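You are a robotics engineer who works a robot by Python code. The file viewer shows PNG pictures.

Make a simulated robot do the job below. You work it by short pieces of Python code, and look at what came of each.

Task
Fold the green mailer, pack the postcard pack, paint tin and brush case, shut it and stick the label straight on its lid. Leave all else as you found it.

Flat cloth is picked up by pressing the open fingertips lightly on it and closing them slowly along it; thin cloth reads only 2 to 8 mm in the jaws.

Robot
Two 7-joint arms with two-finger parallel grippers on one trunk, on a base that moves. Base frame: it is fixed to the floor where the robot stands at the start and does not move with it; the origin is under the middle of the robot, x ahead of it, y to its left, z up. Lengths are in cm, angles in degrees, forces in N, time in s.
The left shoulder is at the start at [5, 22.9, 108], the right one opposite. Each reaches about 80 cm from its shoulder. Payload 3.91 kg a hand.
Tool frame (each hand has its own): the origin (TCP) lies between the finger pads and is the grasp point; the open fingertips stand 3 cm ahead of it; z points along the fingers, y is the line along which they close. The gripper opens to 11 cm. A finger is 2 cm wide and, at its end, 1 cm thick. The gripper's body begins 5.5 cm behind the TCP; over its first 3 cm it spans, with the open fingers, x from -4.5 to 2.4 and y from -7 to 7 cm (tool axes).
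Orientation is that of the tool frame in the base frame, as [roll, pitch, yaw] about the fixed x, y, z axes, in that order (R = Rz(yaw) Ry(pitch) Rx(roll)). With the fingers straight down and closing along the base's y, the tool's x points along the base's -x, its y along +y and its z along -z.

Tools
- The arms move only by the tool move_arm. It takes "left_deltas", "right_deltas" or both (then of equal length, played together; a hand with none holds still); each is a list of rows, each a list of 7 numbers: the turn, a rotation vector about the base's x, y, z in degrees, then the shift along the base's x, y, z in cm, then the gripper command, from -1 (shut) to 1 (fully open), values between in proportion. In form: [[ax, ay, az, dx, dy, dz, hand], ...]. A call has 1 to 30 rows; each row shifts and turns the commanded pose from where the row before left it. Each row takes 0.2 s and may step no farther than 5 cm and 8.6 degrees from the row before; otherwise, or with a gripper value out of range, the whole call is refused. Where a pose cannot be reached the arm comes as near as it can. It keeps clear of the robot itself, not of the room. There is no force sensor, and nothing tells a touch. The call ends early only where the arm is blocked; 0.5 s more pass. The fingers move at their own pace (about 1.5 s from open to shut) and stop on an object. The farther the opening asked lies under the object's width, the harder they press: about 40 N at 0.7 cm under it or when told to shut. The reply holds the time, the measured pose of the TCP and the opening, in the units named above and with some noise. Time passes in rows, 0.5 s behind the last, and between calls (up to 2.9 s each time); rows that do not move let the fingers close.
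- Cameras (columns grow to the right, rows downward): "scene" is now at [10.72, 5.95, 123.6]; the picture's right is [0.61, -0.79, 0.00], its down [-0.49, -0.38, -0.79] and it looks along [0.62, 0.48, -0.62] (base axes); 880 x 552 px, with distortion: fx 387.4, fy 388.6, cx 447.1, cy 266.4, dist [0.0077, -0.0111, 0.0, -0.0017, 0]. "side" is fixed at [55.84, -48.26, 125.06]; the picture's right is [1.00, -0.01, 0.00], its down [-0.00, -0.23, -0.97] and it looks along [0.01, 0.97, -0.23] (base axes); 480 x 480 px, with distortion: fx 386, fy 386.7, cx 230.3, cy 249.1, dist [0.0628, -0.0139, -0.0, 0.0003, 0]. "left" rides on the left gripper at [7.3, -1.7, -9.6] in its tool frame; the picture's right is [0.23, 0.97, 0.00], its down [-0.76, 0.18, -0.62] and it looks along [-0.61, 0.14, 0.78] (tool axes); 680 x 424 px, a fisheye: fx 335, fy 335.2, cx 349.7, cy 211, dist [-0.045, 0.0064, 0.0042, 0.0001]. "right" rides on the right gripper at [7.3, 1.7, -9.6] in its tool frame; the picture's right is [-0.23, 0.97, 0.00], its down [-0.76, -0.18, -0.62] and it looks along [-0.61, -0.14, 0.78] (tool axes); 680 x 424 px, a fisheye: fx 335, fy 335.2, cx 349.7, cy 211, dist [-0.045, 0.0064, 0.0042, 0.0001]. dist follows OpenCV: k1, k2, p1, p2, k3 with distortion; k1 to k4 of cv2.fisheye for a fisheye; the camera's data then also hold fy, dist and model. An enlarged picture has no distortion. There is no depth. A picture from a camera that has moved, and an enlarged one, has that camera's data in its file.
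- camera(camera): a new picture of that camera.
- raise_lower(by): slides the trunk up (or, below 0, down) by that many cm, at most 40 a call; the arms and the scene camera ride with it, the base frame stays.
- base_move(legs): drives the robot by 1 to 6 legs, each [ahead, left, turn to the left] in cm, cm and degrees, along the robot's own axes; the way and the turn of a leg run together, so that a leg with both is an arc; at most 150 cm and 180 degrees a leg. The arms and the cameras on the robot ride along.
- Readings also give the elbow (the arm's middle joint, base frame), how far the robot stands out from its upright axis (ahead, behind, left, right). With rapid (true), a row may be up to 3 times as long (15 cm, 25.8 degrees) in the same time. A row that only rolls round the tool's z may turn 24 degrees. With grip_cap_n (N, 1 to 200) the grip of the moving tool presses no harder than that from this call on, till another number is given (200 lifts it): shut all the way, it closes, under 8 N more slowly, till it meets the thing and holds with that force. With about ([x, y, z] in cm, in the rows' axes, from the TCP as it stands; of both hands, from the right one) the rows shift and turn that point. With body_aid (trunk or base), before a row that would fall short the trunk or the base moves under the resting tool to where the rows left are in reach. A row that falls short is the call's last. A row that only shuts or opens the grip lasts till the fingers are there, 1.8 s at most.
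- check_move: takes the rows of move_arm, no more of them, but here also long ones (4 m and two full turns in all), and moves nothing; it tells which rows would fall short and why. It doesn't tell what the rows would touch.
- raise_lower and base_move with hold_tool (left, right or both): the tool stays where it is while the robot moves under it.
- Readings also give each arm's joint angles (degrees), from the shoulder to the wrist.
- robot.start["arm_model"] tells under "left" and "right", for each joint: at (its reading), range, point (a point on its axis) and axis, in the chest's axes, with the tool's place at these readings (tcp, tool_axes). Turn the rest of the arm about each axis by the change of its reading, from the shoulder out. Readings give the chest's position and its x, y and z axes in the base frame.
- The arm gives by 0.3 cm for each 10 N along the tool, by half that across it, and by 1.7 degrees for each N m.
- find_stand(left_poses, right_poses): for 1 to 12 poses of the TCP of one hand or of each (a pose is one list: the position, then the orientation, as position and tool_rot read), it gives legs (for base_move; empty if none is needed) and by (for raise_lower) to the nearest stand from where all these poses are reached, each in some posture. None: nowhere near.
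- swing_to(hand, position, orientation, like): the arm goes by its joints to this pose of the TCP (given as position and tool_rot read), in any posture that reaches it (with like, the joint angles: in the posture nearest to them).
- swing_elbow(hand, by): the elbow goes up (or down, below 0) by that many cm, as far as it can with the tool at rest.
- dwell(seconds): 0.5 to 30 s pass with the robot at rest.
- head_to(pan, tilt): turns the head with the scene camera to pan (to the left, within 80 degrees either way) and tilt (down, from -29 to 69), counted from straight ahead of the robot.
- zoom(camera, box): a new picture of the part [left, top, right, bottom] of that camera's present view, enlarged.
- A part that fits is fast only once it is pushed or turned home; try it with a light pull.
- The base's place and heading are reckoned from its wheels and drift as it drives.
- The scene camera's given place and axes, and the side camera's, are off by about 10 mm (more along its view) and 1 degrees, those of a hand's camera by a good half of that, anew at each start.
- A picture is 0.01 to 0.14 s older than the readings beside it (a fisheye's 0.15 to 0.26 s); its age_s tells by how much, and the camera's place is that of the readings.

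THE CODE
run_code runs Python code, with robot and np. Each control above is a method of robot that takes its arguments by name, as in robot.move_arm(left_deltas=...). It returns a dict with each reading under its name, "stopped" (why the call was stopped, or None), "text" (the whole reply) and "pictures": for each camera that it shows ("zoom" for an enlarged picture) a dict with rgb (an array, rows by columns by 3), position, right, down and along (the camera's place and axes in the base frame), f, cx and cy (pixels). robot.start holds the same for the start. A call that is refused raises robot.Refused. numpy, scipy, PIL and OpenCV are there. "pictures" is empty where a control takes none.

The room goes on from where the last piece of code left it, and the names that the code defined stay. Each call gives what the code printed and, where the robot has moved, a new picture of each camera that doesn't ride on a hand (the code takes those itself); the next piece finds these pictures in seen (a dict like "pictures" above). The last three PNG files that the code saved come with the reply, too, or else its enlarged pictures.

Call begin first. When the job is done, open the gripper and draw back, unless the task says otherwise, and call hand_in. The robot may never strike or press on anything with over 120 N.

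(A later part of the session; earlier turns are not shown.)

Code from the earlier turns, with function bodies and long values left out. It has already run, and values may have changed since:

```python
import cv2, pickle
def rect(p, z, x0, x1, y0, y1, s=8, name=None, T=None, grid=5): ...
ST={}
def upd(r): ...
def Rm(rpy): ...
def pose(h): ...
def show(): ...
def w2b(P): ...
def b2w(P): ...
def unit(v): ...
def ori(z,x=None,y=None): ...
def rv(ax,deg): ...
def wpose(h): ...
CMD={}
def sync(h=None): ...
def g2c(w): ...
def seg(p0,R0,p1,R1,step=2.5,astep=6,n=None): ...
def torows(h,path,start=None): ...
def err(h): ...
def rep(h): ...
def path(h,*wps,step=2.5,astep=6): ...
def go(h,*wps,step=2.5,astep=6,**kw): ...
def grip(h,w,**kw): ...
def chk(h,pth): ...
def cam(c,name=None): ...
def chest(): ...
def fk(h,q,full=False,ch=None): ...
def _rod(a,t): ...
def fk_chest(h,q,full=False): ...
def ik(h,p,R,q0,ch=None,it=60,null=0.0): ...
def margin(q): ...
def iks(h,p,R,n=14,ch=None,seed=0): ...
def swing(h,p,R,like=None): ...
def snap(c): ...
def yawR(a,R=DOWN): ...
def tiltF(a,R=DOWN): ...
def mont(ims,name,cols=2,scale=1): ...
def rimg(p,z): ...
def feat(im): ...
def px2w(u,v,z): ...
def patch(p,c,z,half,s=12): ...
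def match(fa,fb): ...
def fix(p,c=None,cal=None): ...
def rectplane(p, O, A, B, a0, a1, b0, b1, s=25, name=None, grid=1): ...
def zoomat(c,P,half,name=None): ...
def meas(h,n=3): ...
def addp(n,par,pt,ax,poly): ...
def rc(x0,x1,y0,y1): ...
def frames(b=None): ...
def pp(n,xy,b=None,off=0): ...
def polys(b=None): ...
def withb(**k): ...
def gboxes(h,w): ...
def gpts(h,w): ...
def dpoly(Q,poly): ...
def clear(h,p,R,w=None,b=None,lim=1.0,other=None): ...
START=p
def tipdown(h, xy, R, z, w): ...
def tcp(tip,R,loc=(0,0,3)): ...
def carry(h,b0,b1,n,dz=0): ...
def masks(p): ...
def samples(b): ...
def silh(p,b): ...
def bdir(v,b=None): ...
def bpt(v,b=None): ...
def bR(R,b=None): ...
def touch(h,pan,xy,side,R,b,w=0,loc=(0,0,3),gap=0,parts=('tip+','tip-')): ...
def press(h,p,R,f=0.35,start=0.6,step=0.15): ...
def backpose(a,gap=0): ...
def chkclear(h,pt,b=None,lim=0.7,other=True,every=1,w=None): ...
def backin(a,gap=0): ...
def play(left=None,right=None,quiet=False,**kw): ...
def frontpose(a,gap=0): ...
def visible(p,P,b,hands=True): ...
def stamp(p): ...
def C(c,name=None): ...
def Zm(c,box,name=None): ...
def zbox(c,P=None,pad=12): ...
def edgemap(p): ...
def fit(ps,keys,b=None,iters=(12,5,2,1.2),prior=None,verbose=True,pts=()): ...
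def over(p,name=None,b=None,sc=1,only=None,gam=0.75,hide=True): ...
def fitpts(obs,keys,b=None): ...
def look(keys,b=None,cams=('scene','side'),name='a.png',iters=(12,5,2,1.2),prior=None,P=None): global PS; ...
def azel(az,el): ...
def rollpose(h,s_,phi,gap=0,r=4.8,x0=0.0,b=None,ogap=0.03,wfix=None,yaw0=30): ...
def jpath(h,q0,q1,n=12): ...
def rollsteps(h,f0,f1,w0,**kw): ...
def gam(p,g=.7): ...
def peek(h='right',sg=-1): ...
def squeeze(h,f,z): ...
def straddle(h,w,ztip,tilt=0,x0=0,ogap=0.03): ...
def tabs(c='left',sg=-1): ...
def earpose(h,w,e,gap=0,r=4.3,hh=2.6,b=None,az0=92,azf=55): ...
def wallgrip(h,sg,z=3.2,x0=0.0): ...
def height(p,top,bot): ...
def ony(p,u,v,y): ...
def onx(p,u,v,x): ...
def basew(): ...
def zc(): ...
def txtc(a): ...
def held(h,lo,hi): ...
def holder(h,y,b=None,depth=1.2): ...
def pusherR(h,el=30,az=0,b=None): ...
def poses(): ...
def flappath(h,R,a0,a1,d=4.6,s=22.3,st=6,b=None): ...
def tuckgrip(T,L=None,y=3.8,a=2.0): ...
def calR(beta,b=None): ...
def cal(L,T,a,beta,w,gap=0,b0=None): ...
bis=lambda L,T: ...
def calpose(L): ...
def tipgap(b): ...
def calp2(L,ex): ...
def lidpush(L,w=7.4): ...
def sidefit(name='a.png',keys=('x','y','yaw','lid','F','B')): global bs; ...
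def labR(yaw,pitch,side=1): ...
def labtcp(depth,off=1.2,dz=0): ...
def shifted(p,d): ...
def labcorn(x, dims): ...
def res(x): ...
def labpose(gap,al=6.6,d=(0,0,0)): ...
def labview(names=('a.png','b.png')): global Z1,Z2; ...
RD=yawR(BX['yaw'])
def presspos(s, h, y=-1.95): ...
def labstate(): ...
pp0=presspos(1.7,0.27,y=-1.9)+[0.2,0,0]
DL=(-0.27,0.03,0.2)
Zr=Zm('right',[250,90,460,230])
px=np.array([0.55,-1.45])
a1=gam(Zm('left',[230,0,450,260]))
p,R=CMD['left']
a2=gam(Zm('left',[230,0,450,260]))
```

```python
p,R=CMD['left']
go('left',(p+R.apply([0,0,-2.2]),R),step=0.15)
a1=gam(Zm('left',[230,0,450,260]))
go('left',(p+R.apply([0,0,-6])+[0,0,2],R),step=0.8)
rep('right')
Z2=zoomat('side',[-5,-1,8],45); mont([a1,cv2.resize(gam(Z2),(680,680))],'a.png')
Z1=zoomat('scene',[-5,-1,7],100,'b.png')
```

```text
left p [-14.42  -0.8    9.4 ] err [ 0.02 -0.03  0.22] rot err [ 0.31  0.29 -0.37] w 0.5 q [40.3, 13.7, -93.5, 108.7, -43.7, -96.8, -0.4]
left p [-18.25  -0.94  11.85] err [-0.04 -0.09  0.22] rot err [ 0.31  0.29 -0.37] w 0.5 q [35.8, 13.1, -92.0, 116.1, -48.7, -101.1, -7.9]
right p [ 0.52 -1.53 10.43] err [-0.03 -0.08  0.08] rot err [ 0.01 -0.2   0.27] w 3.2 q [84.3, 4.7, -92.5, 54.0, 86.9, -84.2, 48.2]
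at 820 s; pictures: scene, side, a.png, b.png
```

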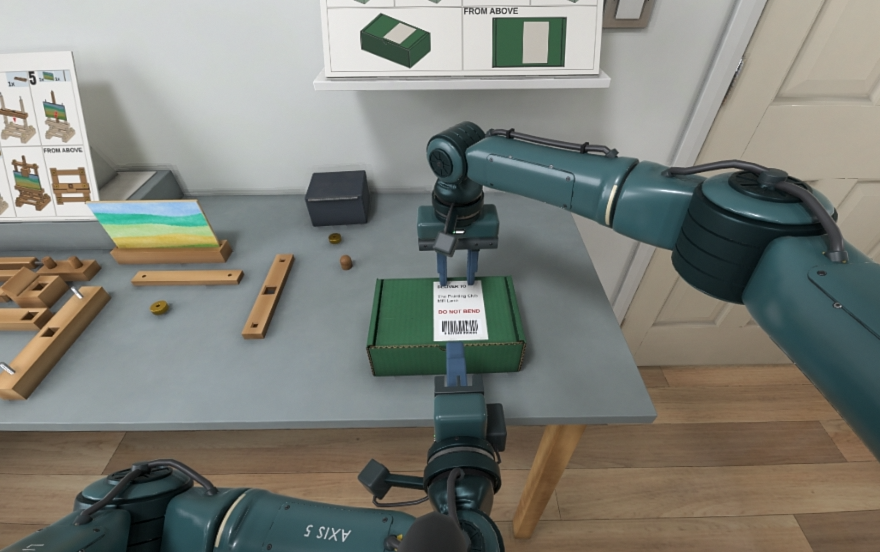

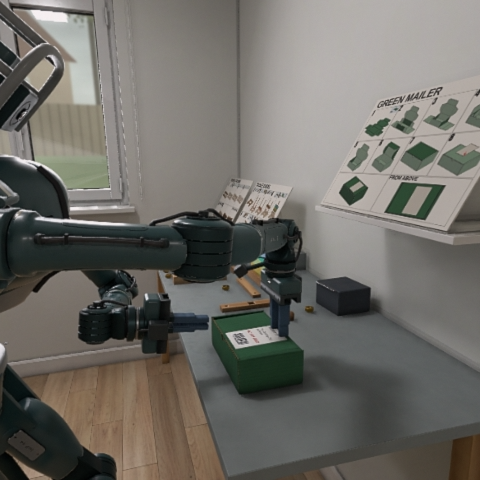

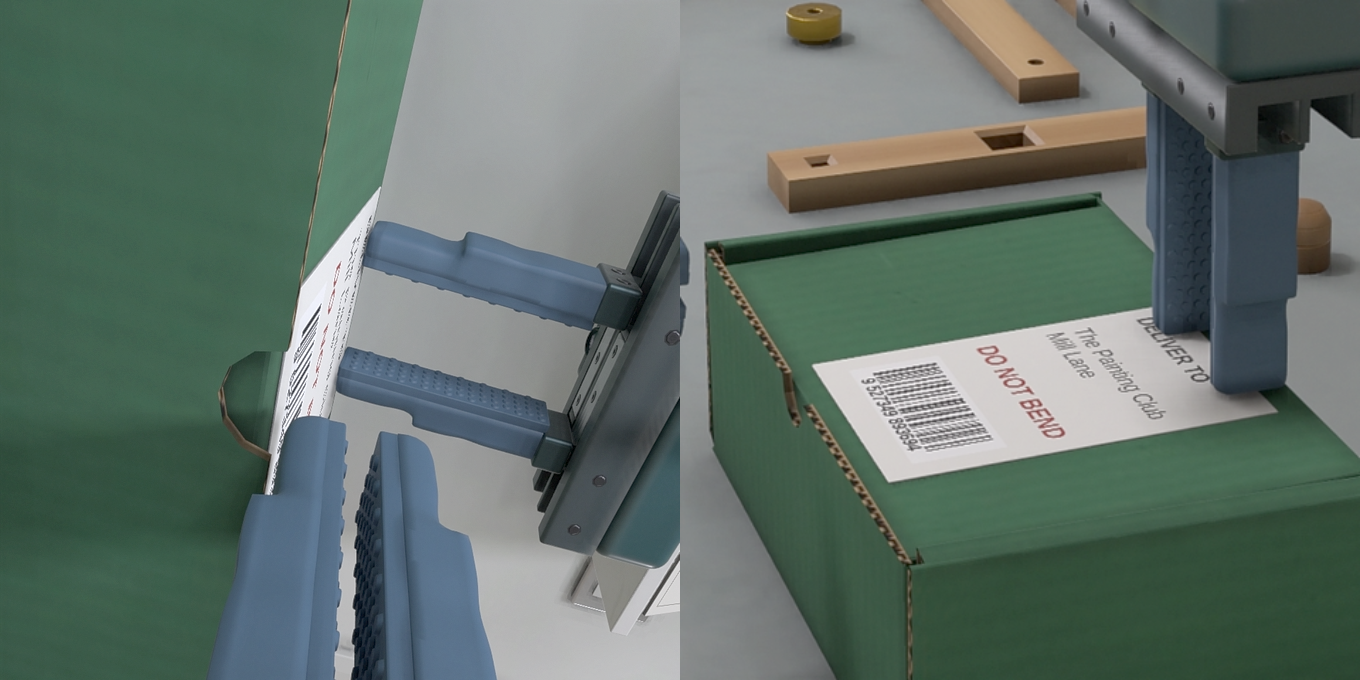

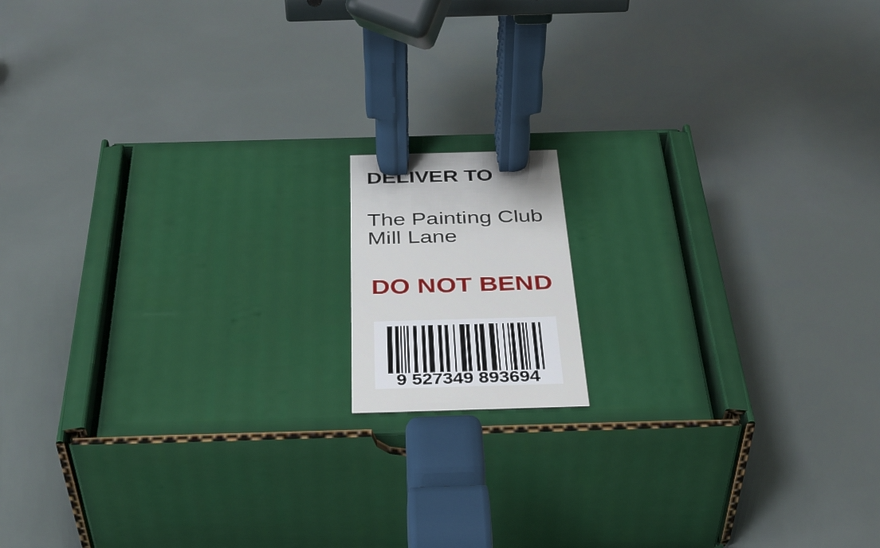

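```python
p,R=CMD['left']
ptl=path('left',([-16,10,16],R,4),([-14,24,20],labR(0,35,1),6),step=2.5)
chkclear('left',ptl)
play(left=ptl)
def pressat(s,f=0.45,y=-2.0):
    P=presspos(s,0.15,y=y)
    go('right',(P+[0,0,0.9],RD),step=1.5,quiet=True)
    z=0.4
    while z>-0.9:
        go('right',(P+[0,0,z],RD),quiet=True); e=err('right')[0][2]
        if e>f and z<0: break
        z-=0.15
    upd(robot.dwell(seconds=1.5)); print(s,'cmd',round(z,2),'give',round(err('right')[0][2],2),wpose('right')[0])
    go('right',(P+[0,0,1.0],RD),step=0.4,quiet=True)
go('right',(CMD['right'][0]+[0,0,1.0],RD),step=0.3)
for s in (6.5,2.6,10.4): pressat(s)
Z2=zoomat('side',[-5,-1,7],60,'a.png')
```

```text
clear: {} | left hand would fall short: row 9, 10, 11 (row 9: joint 4 at its end (1 is at the shoulder); short by 2.5 cm and 5.0 degrees; the last pose is in reach with the trunk moved by 5.0 cm; with body_aid the robot looks for a place from which the rows are in reach)
STOPPED None ['left hand out of reach, approached as far as the arm can: row 9 (row 9: joint 4 at its end (1 is at the shoulder); short by 2.5 cm and 5.0 degrees)']
left p [-14.91  16.52  18.03] err [-0.91 -7.48 -1.97] rot err [ -0.12 -14.2    0.62] w 5.97 q [42.8, 50.2, -73.0, 143.8, -13.0, -90.3, -10.6]
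Traceback (most recent call last):
  File "code178", line 5, in <module>
    play(left=ptl)
    ~~~~^^^^^^^^^^
  File "code45", line 17, in play
    raise RuntimeError('stopped')
RuntimeError: stopped
at 822 s; pictures: scene, side
```

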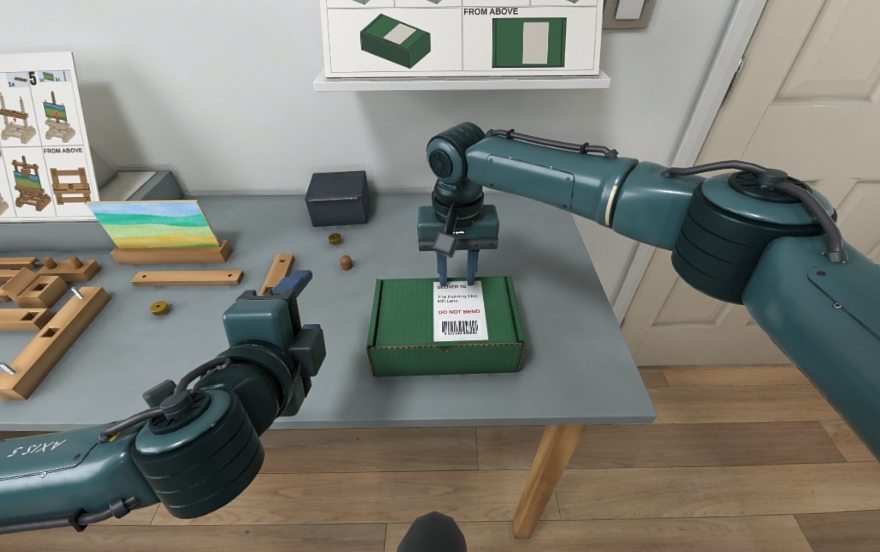

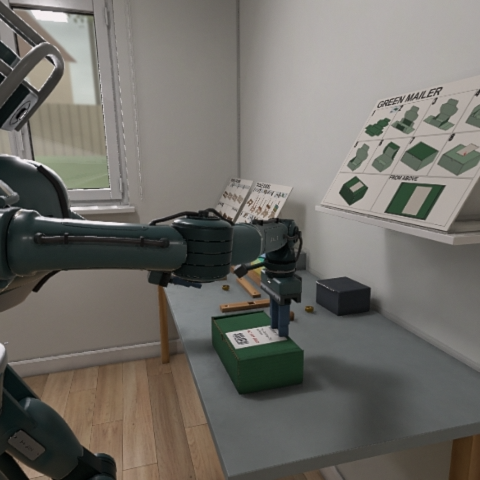

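```python
ptl=path('left',([-9,20,20],labR(0,40,1),6),([-9,27,22],labR(0,70,1),10.9),step=2.5)
t=chk('left',ptl); print(t)
if 'every row' in t: play(left=ptl)
def pressat(s,f=0.45,y=-2.0):
    P=presspos(s,0.15,y=y)
    go('right',(P+[0,0,0.9],RD),step=1.5,quiet=True)
    z=0.4
    while z>-0.9:
        go('right',(P+[0,0,z],RD),quiet=True); e=err('right')[0][2]
        if e>f and z<0: break
        z-=0.15
    upd(robot.dwell(seconds=1.5)); print(s,'cmd',round(z,2),'give',round(err('right')[0][2],2),wpose('right')[0])
    go('right',(P+[0,0,1.0],RD),step=0.4,quiet=True)
go('right',(CMD['right'][0]+[0,0,1.0],RD),step=0.3)
for s in (6.5,2.6,10.4): pressat(s)
Z2=zoomat('side',[-5,-1,7],60,'a.png')
```

```text
every row is in reach
left p [-8.91 26.99 21.82] err [ 0.09 -0.01 -0.18] rot err [ 0.2  0.2 -0.2] w 10.89 q [66.4, 56.4, -53.0, 114.5, 69.0, -98.1, -41.3]
right p [ 0.65 -1.46 11.17] err [ 0.1  -0.01 -0.18] rot err [-0.2  -0.2   0.17] w 3.2 q [84.8, 4.6, -92.0, 53.9, 87.1, -84.9, 48.1]
6.5 cmd -0.65 give 0.55 [-4.74 -1.6  10.17]
2.6 cmd -0.5 give 0.53 [-0.76 -1.64 10.41]
10.4 cmd -0.5 give 0.5 [-8.53 -1.79 10.16]
at 848 s; pictures: scene, side, a.png
```

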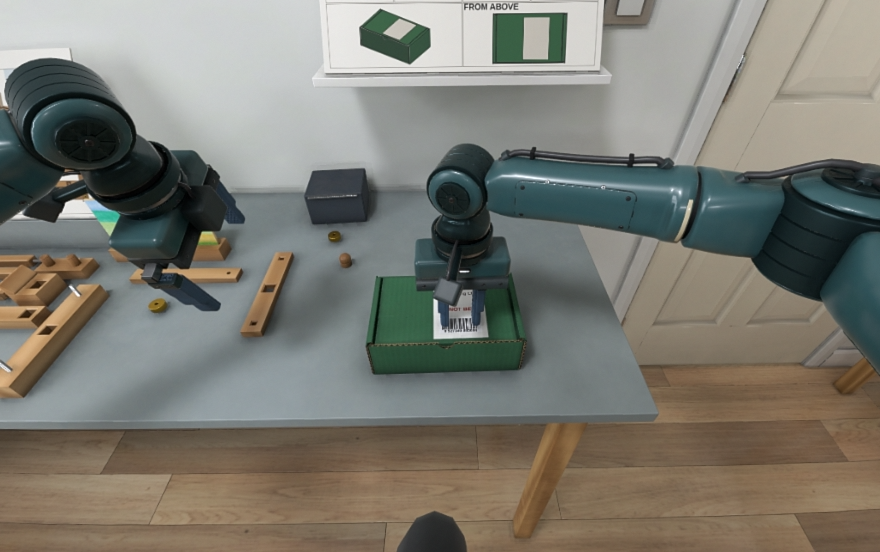

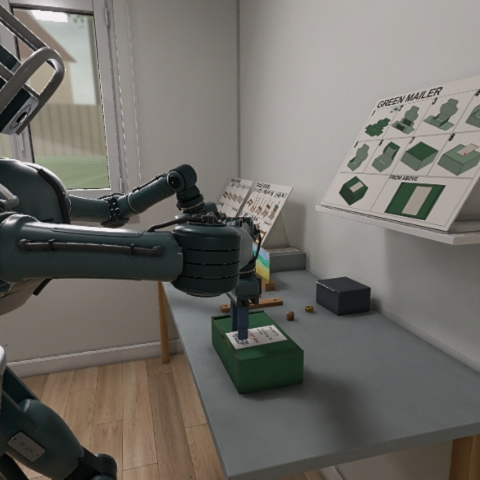

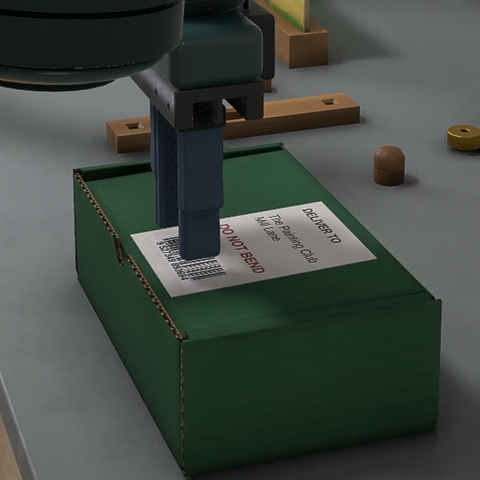

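```python
def topview(name):
    go('right',([-1,-1.2,19],RD),step=2,quiet=True)
    pr=C('right'); return rect(pr,7.3,-14,4,-12.5,13.5,s=32,name=name,grid=0)
I1=topview('a.png')
P=presspos(6.5,0.15,y=-2.0)
go('right',(P+[0,0,1],RD),step=2,quiet=True)
go('right',(P+[0,0,-0.28],RD),step=0.25)
go('right',(P+[0,0.7,-0.28],RD),step=0.1)
go('right',(P+[0,0.6,1],RD),step=0.4,quiet=True)
I2=topview('b.png')
```

```text
right p [-4.63 -1.6  10.21] err [ 0.05 -0.02  0.22] rot err [-0.19 -0.4   0.17] w 3.2 q [83.5, 12.1, -91.9, 73.2, 84.5, -84.9, 60.1]
right p [-4.64 -1.1  10.27] err [ 0.04 -0.22  0.28] rot err [-0.2  -0.2   0.07] w 3.19 q [83.5, 11.0, -91.8, 72.4, 84.4, -85.2, 60.4]
at 856 s; pictures: scene, side, a.png, b.png
```

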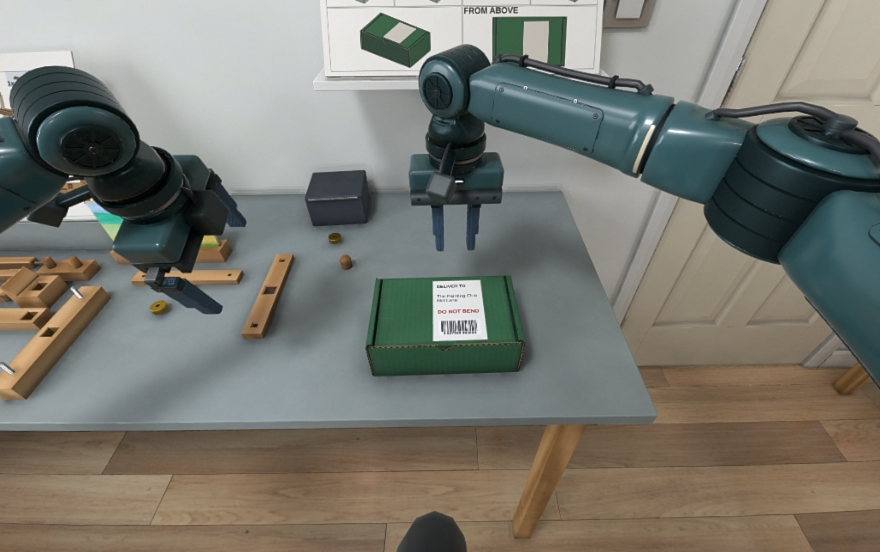

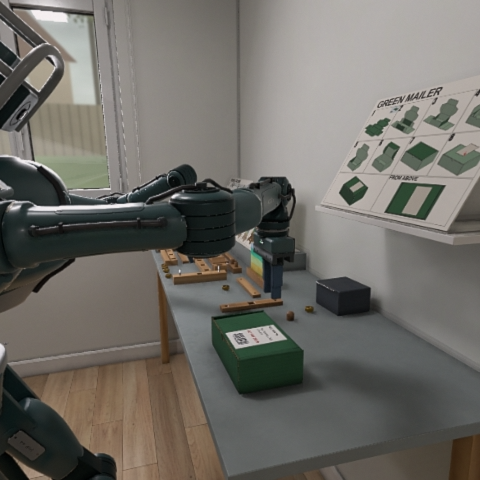

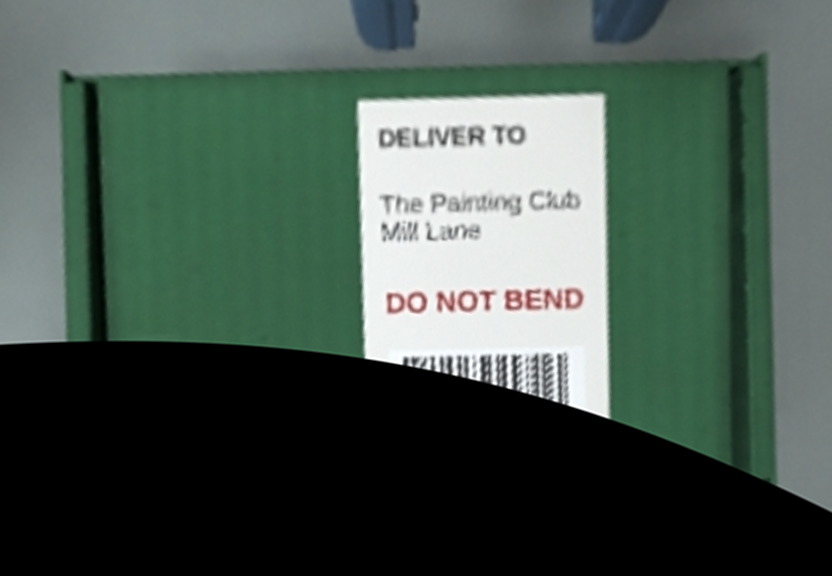

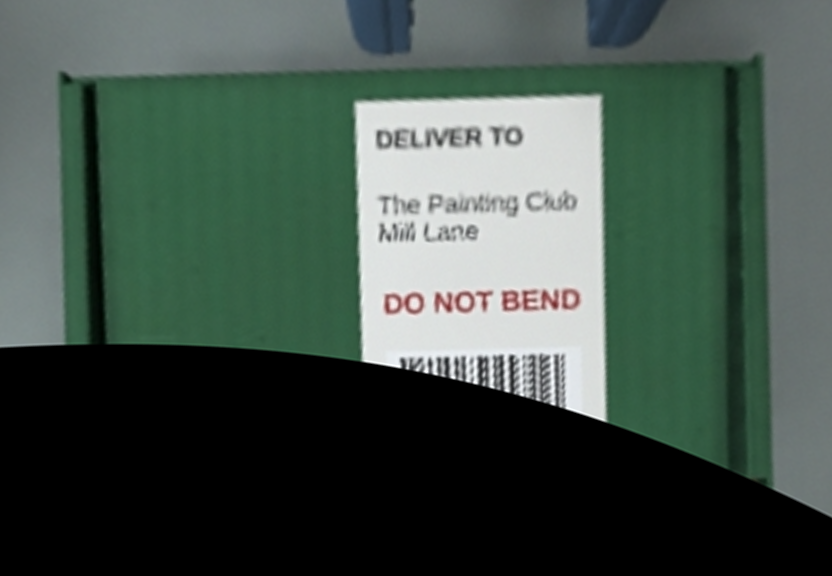

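```python
ptr=path('right',([-6,-10,22],RD,10.9),([-20,-34,24],yawR(10)),step=3)
t=chk('right',ptr); print(t); play(right=ptr)
ptl=path('left',([-16,36,24],labR(0,85,1),10.9),step=2.5); t=chk('left',ptl); print(t)
if 'every row' in t: play(left=ptl)
upd(robot.dwell(seconds=8))
b=look(['x','y','yaw','F','B','sL','sR'],cams=('scene',),name=None)
Z1=zoomat('scene',[-5,0.4,5],105,'a.png'); Z2=zoomat('side',[-5,0,5],62,'b.png')
bl=withb(**b); T=frames(bl)['lid']
I=rectplane(Z1,pp('lid',[13.72,0],bl,off=-0.2),-T[0][:,1],T[0][:,0],-12,12,-1.5,14.5,s=40,name='c.png',grid=1)
g=np.array(I.convert('L')).astype(float); im=np.array(I).astype(int)
m=((im[...,0]>150)&(im[...,2]>130)).astype(np.uint8); m=cv2.morphologyEx(m,cv2.MORPH_CLOSE,np.ones((9,9),np.uint8))
n,lab,st,_=cv2.connectedComponentsWithStats(m); k=1+np.argmax(st[1:,4]); rc=cv2.minAreaRect(np.argwhere(lab==k)[:,::-1].astype(np.float32))
print('label centre',np.array(rc[0])/40+[-12,-1.5],'size',np.array(rc[1])/40,'angle',rc[2])
```

```text
every row is in reach
right p [-19.93 -34.15  24.11] err [ 0.07 -0.15  0.11] rot err [ 0.28  0.15 -0.  ] w 10.94 q [90.8, 78.2, -77.1, 119.4, 97.2, -101.8, 32.0]
every row is in reach
left p [-15.71  36.13  24.06] err [0.29 0.13 0.06] rot err [0.  0.2 0. ] w 10.89 q [64.6, 70.7, -45.4, 113.0, 87.2, -108.2, -52.1]
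{'x': -5.03, 'y': 0.53, 'yaw': 1.33, 'F': 89.37, 'B': 88.49, 'sL': 89.65, 'sR': 88.29} med 0.28 n 220
label centre [2.15 6.85] size [11.55  7.65] angle 90.0
at 869 s; pictures: scene, side, a.png, b.png, c.png
```

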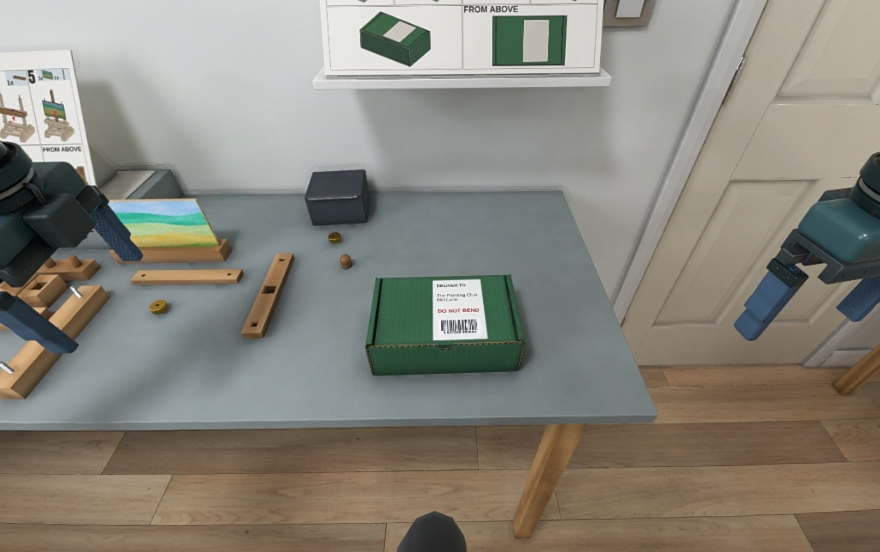

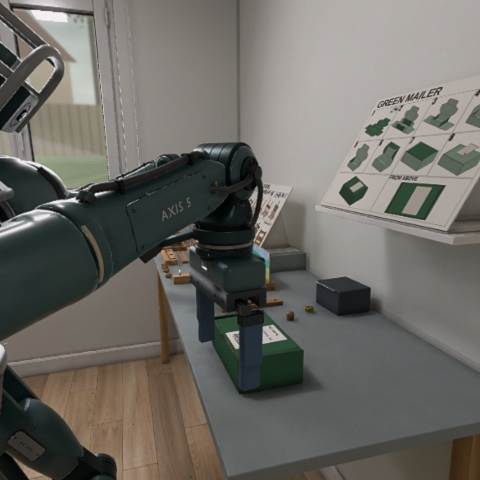

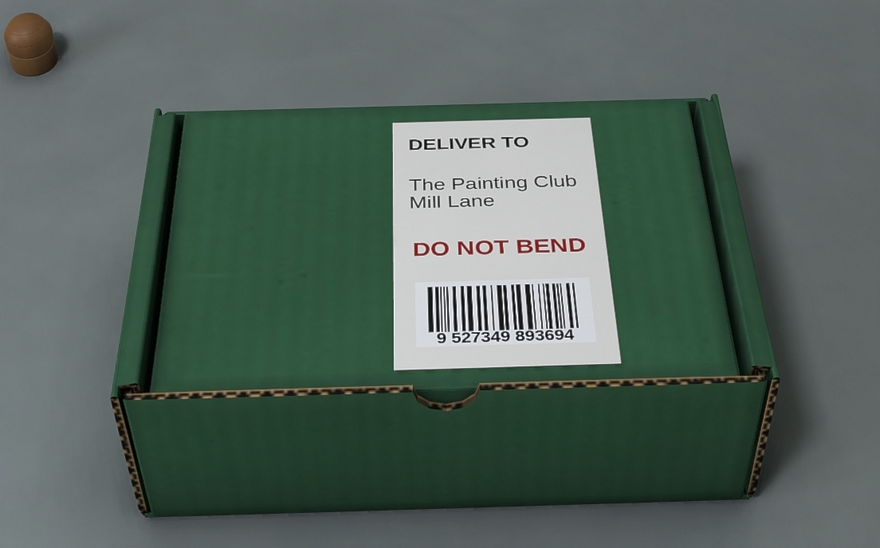

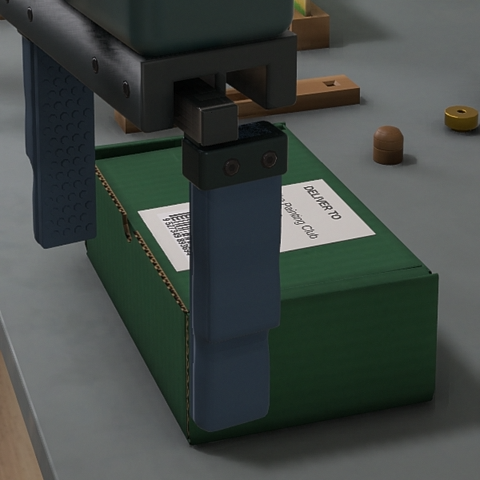

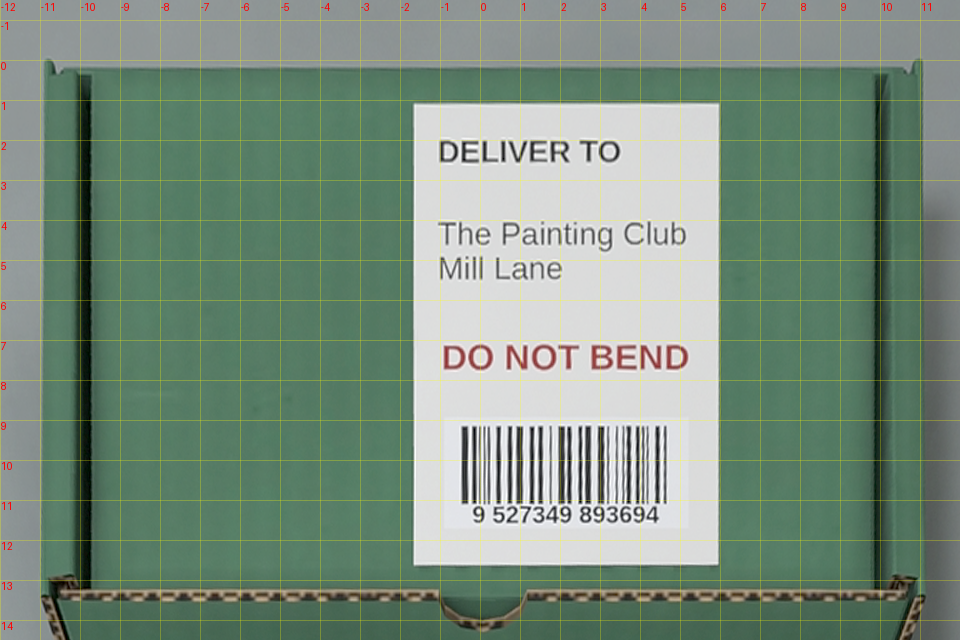

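```python
upd(robot.head_to(pan=25,tilt=38))
p=C('scene')
A=rect(START,1.0,-20,40,10,100,s=8,grid=10); B=rect(p,1.0,-20,40,10,100,s=8,grid=10)
mont([A,B],'a.png')
print(ST['left_grip_width'],ST['right_grip_width'])
```

```text
10.89 10.94
at 871 s; pictures: scene, side, a.png
```

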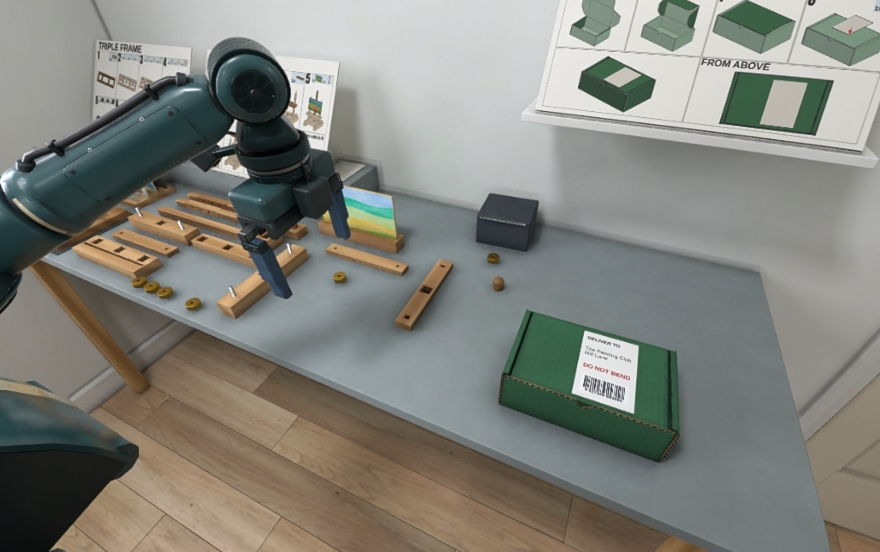

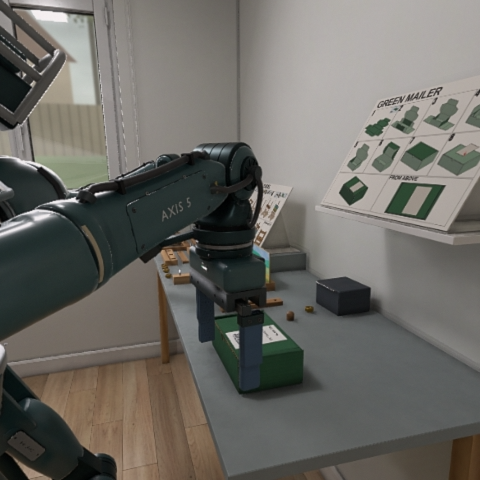

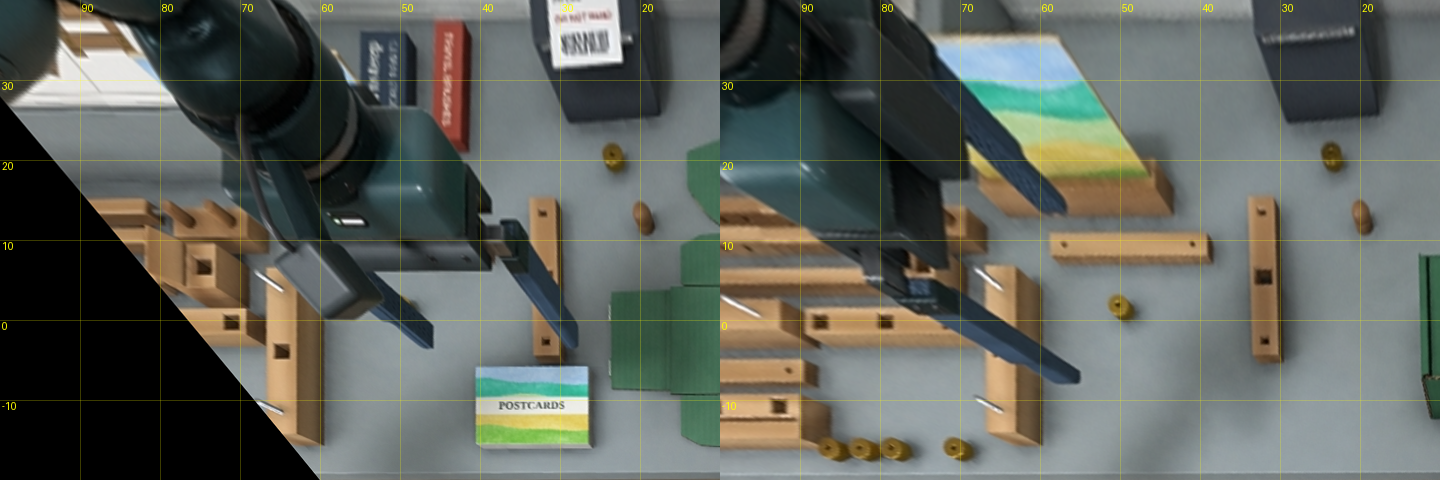

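Request:
hand_in()

```text
Handed in.
```

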